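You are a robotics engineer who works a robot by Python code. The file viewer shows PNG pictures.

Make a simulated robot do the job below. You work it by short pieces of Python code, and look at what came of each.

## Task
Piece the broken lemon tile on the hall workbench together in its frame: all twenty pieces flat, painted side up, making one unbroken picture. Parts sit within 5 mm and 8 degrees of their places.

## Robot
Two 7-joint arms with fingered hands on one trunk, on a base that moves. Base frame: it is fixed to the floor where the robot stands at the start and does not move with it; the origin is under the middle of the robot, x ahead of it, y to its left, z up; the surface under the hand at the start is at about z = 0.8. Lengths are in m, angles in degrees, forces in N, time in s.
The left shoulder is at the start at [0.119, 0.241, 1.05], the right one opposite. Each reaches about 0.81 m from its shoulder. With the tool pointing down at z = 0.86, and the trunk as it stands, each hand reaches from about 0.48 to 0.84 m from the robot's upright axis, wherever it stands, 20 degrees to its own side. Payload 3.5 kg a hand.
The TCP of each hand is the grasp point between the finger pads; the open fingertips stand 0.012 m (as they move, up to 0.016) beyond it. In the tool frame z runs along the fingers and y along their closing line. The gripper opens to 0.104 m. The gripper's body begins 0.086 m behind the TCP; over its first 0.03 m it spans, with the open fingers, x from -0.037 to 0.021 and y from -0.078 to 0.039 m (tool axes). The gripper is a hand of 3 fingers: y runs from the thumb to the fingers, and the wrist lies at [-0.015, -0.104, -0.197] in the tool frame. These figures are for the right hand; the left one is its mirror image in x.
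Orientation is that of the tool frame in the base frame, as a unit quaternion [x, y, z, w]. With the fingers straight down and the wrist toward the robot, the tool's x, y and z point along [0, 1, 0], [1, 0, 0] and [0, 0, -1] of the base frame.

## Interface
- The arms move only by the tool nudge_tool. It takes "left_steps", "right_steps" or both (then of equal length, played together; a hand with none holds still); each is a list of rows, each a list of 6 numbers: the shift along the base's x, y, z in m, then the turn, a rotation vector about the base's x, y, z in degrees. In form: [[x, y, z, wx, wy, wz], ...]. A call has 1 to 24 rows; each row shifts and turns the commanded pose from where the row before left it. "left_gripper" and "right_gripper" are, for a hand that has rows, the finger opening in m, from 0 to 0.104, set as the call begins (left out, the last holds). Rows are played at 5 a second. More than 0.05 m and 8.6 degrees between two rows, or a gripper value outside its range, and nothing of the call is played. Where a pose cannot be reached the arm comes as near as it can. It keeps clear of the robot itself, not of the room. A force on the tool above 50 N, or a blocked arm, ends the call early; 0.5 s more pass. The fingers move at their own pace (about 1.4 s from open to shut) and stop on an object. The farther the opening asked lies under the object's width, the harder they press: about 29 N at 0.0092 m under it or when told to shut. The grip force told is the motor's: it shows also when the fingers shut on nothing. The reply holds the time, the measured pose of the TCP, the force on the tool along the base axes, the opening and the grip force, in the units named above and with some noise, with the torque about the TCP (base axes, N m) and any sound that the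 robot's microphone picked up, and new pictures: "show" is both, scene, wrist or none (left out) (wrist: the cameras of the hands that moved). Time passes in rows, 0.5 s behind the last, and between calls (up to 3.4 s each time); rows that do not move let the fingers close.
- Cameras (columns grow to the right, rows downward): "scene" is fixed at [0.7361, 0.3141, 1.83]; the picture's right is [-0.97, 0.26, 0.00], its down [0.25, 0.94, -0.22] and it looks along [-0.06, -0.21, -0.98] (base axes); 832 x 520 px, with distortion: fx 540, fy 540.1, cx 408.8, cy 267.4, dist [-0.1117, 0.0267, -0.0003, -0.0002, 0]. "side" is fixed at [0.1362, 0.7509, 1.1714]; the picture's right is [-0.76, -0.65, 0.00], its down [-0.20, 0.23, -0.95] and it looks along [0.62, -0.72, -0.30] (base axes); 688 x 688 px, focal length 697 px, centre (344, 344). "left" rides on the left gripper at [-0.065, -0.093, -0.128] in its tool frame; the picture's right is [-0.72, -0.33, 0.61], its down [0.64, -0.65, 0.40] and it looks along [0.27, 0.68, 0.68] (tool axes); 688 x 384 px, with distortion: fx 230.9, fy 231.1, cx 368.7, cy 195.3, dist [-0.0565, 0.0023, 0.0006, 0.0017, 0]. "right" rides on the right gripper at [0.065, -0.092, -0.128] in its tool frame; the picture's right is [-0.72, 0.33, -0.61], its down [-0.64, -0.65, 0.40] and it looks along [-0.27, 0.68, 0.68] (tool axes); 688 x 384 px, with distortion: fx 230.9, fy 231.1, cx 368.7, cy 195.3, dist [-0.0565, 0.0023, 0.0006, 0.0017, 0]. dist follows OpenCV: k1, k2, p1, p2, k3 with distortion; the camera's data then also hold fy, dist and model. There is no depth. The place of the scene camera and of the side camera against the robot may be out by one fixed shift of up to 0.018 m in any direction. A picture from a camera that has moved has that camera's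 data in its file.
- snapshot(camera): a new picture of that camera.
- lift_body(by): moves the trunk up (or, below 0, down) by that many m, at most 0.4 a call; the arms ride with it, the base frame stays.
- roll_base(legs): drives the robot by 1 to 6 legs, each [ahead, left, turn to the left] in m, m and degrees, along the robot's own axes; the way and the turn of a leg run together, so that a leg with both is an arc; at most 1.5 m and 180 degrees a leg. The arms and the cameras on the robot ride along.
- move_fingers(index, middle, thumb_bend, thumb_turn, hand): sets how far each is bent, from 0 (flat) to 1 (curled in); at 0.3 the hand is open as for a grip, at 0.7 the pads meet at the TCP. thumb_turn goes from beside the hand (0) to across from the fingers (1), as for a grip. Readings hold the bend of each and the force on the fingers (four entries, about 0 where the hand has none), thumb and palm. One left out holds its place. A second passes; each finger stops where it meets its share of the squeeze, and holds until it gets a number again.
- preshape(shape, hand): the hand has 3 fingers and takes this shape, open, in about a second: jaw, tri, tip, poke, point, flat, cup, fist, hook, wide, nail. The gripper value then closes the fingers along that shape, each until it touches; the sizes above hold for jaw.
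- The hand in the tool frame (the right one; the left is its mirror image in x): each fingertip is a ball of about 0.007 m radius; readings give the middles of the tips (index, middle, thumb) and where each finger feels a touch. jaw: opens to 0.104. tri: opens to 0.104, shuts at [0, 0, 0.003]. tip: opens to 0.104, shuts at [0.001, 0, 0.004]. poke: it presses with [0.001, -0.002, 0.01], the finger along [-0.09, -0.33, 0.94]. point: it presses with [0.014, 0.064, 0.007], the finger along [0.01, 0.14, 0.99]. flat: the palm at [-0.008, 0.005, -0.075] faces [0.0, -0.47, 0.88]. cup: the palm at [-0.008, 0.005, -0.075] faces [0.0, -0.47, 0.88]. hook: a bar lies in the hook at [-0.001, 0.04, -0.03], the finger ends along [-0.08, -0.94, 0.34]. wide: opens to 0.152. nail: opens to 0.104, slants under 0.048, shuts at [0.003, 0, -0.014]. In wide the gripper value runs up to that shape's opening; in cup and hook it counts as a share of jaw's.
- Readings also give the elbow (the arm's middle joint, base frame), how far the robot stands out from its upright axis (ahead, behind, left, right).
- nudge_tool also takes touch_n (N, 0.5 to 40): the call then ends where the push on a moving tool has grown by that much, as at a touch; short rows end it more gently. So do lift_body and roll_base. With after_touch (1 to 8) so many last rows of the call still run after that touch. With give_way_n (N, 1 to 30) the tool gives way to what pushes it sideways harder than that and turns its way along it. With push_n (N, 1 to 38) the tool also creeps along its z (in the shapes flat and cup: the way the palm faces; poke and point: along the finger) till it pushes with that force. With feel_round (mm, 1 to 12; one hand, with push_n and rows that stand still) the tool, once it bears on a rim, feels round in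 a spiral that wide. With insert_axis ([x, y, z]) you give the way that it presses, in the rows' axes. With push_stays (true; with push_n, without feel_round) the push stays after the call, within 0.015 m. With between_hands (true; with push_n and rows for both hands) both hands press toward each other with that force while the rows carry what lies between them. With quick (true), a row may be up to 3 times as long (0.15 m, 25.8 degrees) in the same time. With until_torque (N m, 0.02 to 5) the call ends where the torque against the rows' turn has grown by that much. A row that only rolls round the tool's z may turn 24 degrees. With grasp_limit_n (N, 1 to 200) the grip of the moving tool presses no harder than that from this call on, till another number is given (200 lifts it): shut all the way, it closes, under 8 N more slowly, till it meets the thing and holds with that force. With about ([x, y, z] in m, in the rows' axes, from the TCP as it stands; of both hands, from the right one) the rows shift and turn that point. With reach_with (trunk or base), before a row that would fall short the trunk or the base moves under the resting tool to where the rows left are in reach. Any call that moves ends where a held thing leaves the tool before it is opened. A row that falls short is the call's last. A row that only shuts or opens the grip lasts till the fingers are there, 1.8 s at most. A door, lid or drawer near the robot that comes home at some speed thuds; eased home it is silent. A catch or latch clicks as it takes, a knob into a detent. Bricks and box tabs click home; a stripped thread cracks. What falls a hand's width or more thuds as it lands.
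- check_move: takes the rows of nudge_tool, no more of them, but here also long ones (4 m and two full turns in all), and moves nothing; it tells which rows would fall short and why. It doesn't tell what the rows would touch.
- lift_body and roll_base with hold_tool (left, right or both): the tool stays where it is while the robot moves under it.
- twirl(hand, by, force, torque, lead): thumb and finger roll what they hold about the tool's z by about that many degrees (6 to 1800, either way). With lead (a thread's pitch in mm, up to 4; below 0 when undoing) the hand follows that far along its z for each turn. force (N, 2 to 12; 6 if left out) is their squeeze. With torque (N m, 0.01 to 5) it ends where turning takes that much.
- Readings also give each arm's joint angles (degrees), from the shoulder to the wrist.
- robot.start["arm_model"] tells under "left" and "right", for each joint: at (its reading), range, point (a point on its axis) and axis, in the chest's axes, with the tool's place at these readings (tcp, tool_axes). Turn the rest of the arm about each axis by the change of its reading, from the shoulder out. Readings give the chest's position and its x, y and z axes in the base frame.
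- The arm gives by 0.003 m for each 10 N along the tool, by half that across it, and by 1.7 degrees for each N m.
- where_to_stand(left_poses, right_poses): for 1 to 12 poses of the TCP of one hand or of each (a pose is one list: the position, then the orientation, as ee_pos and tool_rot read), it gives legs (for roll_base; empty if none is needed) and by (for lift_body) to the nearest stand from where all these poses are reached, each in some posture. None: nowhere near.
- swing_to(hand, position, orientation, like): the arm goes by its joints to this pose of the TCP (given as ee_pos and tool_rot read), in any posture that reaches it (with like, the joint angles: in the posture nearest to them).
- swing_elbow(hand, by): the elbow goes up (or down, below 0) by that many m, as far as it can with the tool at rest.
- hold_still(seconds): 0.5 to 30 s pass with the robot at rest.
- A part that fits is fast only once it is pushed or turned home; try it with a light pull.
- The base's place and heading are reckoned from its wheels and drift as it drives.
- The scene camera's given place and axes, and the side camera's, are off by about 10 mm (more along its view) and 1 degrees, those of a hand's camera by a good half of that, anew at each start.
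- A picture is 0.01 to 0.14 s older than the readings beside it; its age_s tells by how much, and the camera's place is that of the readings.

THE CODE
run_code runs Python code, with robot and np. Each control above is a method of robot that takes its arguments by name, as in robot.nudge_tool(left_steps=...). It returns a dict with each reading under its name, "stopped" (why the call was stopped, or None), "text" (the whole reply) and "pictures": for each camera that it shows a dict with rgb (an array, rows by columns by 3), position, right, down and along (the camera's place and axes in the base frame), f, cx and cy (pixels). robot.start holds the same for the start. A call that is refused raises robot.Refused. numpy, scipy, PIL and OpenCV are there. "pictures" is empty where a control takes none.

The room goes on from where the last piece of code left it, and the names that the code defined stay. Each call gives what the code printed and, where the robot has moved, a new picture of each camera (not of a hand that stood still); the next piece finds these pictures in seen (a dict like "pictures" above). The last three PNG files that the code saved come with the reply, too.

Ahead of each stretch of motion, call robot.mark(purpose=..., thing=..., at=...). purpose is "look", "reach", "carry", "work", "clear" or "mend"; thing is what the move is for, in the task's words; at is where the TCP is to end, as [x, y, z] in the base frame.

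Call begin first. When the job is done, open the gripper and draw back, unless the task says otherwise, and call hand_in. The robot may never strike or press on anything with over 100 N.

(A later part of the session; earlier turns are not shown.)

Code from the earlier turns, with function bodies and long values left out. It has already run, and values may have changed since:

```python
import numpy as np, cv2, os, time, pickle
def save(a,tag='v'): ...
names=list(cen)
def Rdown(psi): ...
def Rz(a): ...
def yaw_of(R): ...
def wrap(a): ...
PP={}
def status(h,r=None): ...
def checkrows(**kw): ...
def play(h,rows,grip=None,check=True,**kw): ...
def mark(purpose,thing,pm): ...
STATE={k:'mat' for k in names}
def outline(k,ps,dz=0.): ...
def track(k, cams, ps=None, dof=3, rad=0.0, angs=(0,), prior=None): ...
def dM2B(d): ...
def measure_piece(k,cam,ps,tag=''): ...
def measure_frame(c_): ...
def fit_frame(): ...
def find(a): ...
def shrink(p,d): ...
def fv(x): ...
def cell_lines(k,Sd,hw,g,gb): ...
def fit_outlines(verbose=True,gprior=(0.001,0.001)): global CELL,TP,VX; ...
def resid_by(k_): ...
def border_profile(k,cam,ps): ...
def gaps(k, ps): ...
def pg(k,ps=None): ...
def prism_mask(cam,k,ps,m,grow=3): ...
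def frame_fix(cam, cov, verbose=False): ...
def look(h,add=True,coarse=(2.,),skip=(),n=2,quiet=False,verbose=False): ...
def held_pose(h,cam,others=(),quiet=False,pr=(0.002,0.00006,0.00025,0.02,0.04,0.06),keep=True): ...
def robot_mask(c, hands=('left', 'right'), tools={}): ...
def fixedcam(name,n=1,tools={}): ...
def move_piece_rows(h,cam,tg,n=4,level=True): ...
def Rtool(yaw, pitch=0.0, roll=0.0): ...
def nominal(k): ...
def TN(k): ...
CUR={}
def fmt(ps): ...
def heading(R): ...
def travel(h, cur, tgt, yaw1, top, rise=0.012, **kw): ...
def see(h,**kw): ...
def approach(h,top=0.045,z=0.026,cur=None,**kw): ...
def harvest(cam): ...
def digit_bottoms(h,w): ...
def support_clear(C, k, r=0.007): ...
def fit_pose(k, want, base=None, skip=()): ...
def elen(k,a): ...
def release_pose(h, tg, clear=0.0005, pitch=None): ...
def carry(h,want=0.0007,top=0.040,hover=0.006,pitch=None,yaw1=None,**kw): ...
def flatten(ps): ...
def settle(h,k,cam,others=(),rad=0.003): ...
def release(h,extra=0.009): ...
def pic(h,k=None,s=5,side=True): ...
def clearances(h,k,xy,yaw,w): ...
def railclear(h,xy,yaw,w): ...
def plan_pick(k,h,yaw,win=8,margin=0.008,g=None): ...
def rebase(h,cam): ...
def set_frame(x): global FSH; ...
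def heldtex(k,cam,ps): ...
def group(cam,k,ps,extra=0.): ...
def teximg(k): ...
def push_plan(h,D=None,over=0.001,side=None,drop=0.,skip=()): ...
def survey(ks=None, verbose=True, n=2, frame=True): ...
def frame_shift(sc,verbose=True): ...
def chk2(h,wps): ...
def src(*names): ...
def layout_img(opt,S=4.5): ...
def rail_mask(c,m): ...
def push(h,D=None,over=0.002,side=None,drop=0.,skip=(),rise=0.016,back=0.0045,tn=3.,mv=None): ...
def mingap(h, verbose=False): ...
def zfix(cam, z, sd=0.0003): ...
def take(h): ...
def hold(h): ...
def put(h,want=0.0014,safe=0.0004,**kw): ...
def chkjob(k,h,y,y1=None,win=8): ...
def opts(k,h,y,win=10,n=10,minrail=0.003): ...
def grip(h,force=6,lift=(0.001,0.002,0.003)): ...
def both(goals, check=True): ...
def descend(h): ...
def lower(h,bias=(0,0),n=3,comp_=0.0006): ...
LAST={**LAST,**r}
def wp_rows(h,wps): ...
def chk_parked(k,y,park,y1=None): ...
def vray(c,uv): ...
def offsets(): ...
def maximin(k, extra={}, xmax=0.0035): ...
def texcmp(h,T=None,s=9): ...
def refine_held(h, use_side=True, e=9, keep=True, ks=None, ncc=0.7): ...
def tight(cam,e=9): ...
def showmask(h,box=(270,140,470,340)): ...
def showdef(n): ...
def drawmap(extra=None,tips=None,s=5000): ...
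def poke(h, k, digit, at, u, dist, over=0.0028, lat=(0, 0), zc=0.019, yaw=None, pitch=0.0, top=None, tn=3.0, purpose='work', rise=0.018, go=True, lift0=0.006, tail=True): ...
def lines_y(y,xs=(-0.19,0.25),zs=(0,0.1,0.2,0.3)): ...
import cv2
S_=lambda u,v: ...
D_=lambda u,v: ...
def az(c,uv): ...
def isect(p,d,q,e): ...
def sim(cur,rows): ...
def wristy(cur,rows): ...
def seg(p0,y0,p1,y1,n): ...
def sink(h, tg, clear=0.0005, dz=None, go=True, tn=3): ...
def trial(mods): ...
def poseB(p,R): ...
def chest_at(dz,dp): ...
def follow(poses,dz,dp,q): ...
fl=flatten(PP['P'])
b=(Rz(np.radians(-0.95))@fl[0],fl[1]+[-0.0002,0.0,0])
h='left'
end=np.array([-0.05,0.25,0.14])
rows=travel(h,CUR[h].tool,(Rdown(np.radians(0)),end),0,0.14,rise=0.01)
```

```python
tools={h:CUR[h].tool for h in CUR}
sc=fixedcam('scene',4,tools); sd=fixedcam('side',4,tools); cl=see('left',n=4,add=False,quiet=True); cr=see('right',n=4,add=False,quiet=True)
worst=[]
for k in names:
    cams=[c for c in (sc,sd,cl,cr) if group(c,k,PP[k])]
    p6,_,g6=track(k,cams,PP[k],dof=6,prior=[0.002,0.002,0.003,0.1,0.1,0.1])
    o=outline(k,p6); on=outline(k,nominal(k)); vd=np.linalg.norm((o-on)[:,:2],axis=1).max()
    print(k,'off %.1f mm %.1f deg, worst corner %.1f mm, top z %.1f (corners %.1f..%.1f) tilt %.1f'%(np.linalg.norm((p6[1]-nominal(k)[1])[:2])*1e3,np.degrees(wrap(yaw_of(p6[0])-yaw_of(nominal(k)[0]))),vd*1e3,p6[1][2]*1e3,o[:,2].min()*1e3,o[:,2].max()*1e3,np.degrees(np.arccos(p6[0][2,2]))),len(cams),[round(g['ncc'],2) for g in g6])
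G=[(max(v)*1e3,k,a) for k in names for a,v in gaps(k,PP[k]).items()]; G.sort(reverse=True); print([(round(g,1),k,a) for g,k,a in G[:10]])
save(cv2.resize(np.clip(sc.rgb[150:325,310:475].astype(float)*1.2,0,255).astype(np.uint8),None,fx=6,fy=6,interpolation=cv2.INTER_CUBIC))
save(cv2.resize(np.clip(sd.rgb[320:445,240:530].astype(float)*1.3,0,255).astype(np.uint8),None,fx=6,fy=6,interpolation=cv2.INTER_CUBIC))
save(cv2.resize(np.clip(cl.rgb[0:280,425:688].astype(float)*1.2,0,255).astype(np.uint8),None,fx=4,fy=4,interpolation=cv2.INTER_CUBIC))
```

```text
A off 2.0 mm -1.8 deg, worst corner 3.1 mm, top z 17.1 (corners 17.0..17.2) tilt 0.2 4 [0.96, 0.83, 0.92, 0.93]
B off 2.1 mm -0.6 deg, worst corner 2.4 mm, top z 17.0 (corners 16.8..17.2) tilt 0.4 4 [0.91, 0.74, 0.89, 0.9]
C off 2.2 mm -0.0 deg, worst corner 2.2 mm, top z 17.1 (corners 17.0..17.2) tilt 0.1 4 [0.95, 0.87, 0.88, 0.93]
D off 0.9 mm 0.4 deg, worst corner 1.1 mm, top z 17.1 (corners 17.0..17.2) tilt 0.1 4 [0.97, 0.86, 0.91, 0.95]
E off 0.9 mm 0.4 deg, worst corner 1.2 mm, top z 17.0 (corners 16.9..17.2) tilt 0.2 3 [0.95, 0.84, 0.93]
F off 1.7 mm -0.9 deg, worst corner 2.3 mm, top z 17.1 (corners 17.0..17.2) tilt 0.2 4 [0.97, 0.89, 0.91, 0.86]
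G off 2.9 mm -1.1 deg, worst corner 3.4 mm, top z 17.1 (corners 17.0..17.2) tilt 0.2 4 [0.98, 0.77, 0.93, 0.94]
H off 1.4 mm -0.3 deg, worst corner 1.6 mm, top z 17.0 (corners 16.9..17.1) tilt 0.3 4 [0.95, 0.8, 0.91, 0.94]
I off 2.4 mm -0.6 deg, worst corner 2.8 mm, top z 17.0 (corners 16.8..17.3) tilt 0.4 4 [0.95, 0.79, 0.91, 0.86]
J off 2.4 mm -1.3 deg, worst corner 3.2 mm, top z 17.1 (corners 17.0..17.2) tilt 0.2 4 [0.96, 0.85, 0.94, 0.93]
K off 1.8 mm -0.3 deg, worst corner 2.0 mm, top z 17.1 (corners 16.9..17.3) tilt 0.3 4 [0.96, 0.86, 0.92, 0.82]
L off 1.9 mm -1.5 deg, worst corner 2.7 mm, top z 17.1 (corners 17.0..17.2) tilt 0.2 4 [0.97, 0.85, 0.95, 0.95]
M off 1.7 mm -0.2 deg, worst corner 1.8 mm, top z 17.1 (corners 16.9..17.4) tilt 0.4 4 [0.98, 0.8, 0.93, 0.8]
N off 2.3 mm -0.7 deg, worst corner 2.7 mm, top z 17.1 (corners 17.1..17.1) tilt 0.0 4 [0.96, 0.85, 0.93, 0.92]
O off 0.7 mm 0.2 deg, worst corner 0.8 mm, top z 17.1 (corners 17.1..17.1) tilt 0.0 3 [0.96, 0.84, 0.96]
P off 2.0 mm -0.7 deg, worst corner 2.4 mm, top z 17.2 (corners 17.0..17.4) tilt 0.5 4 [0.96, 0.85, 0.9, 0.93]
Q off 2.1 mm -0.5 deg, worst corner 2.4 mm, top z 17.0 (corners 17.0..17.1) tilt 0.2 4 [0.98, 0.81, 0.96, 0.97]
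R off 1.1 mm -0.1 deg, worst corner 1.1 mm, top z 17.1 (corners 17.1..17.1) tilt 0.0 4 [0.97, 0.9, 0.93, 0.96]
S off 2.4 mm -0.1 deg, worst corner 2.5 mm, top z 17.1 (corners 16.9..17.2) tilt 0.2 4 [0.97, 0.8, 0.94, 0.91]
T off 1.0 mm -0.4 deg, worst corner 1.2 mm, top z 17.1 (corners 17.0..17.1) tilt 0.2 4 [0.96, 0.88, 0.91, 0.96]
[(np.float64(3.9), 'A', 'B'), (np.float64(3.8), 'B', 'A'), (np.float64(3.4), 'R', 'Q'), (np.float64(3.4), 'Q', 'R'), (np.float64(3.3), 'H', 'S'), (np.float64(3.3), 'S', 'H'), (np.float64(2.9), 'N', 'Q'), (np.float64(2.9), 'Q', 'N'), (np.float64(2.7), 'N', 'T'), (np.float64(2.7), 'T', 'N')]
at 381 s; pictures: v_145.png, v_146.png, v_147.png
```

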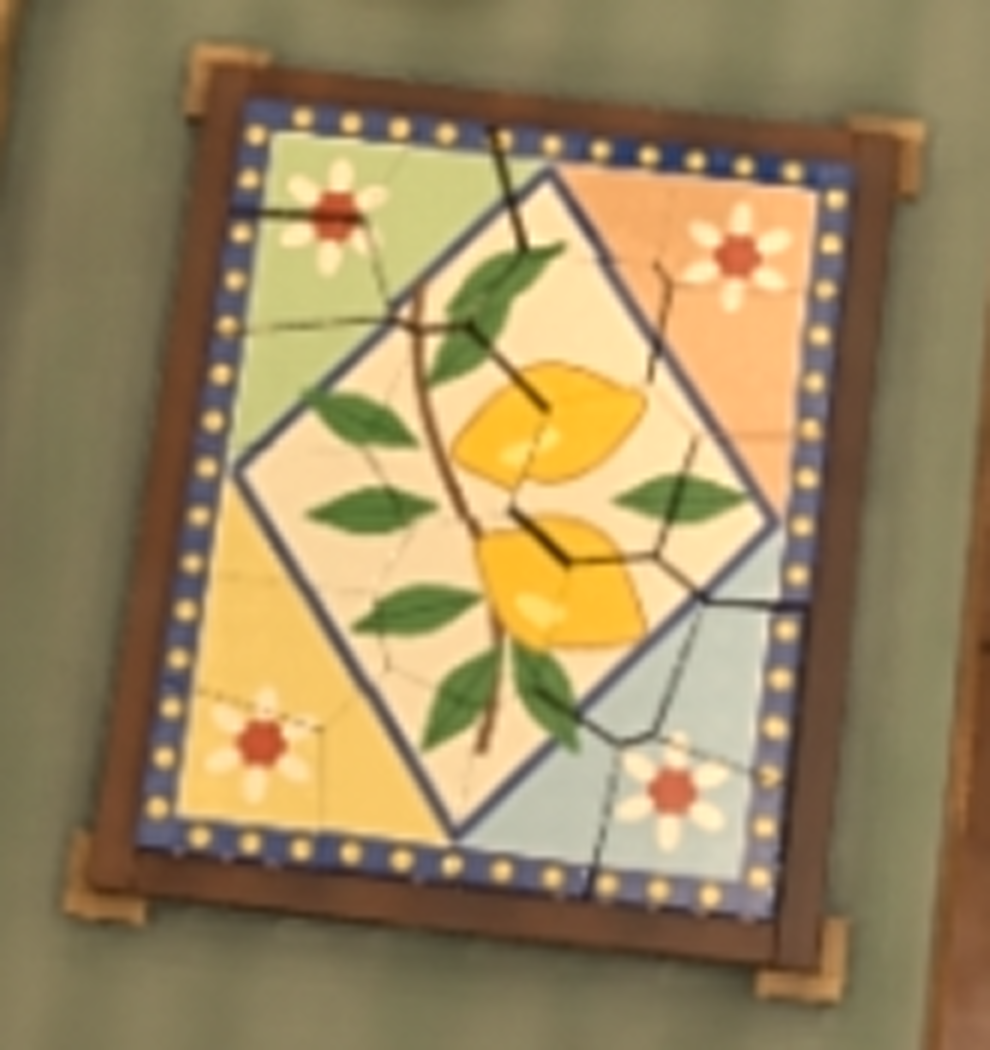

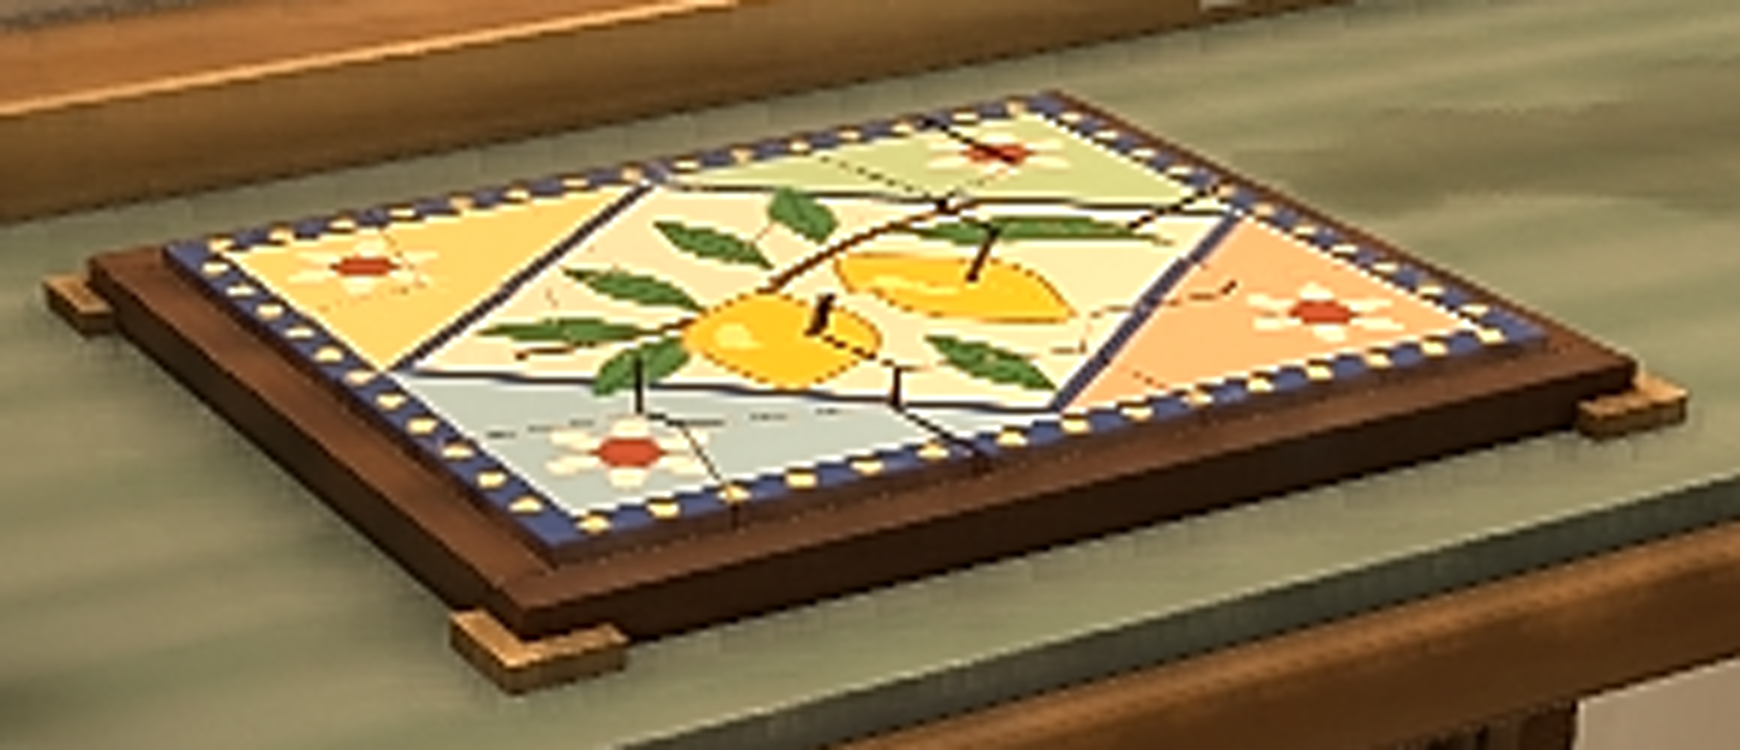

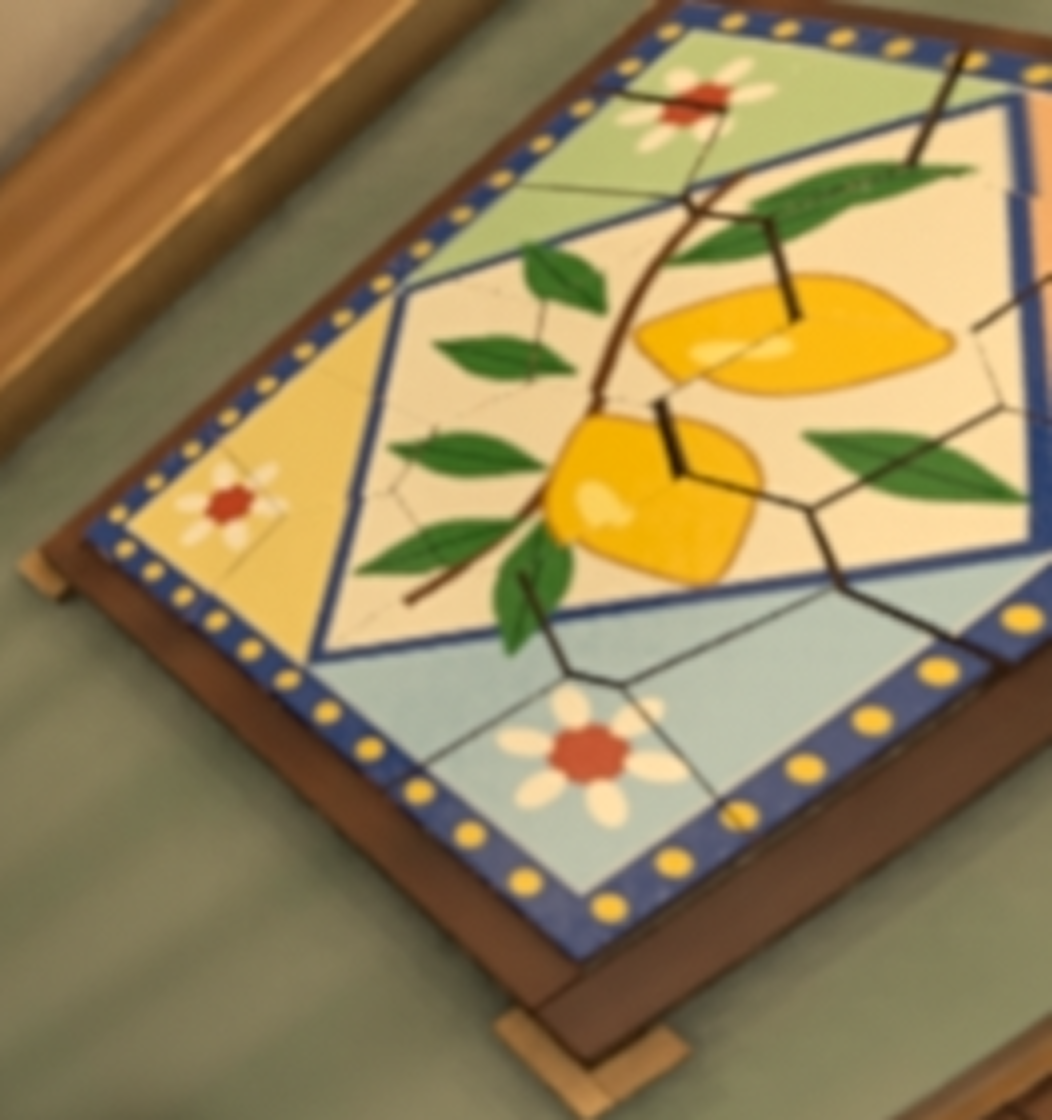

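Request:
hand_in()

```text
Handed in.
```

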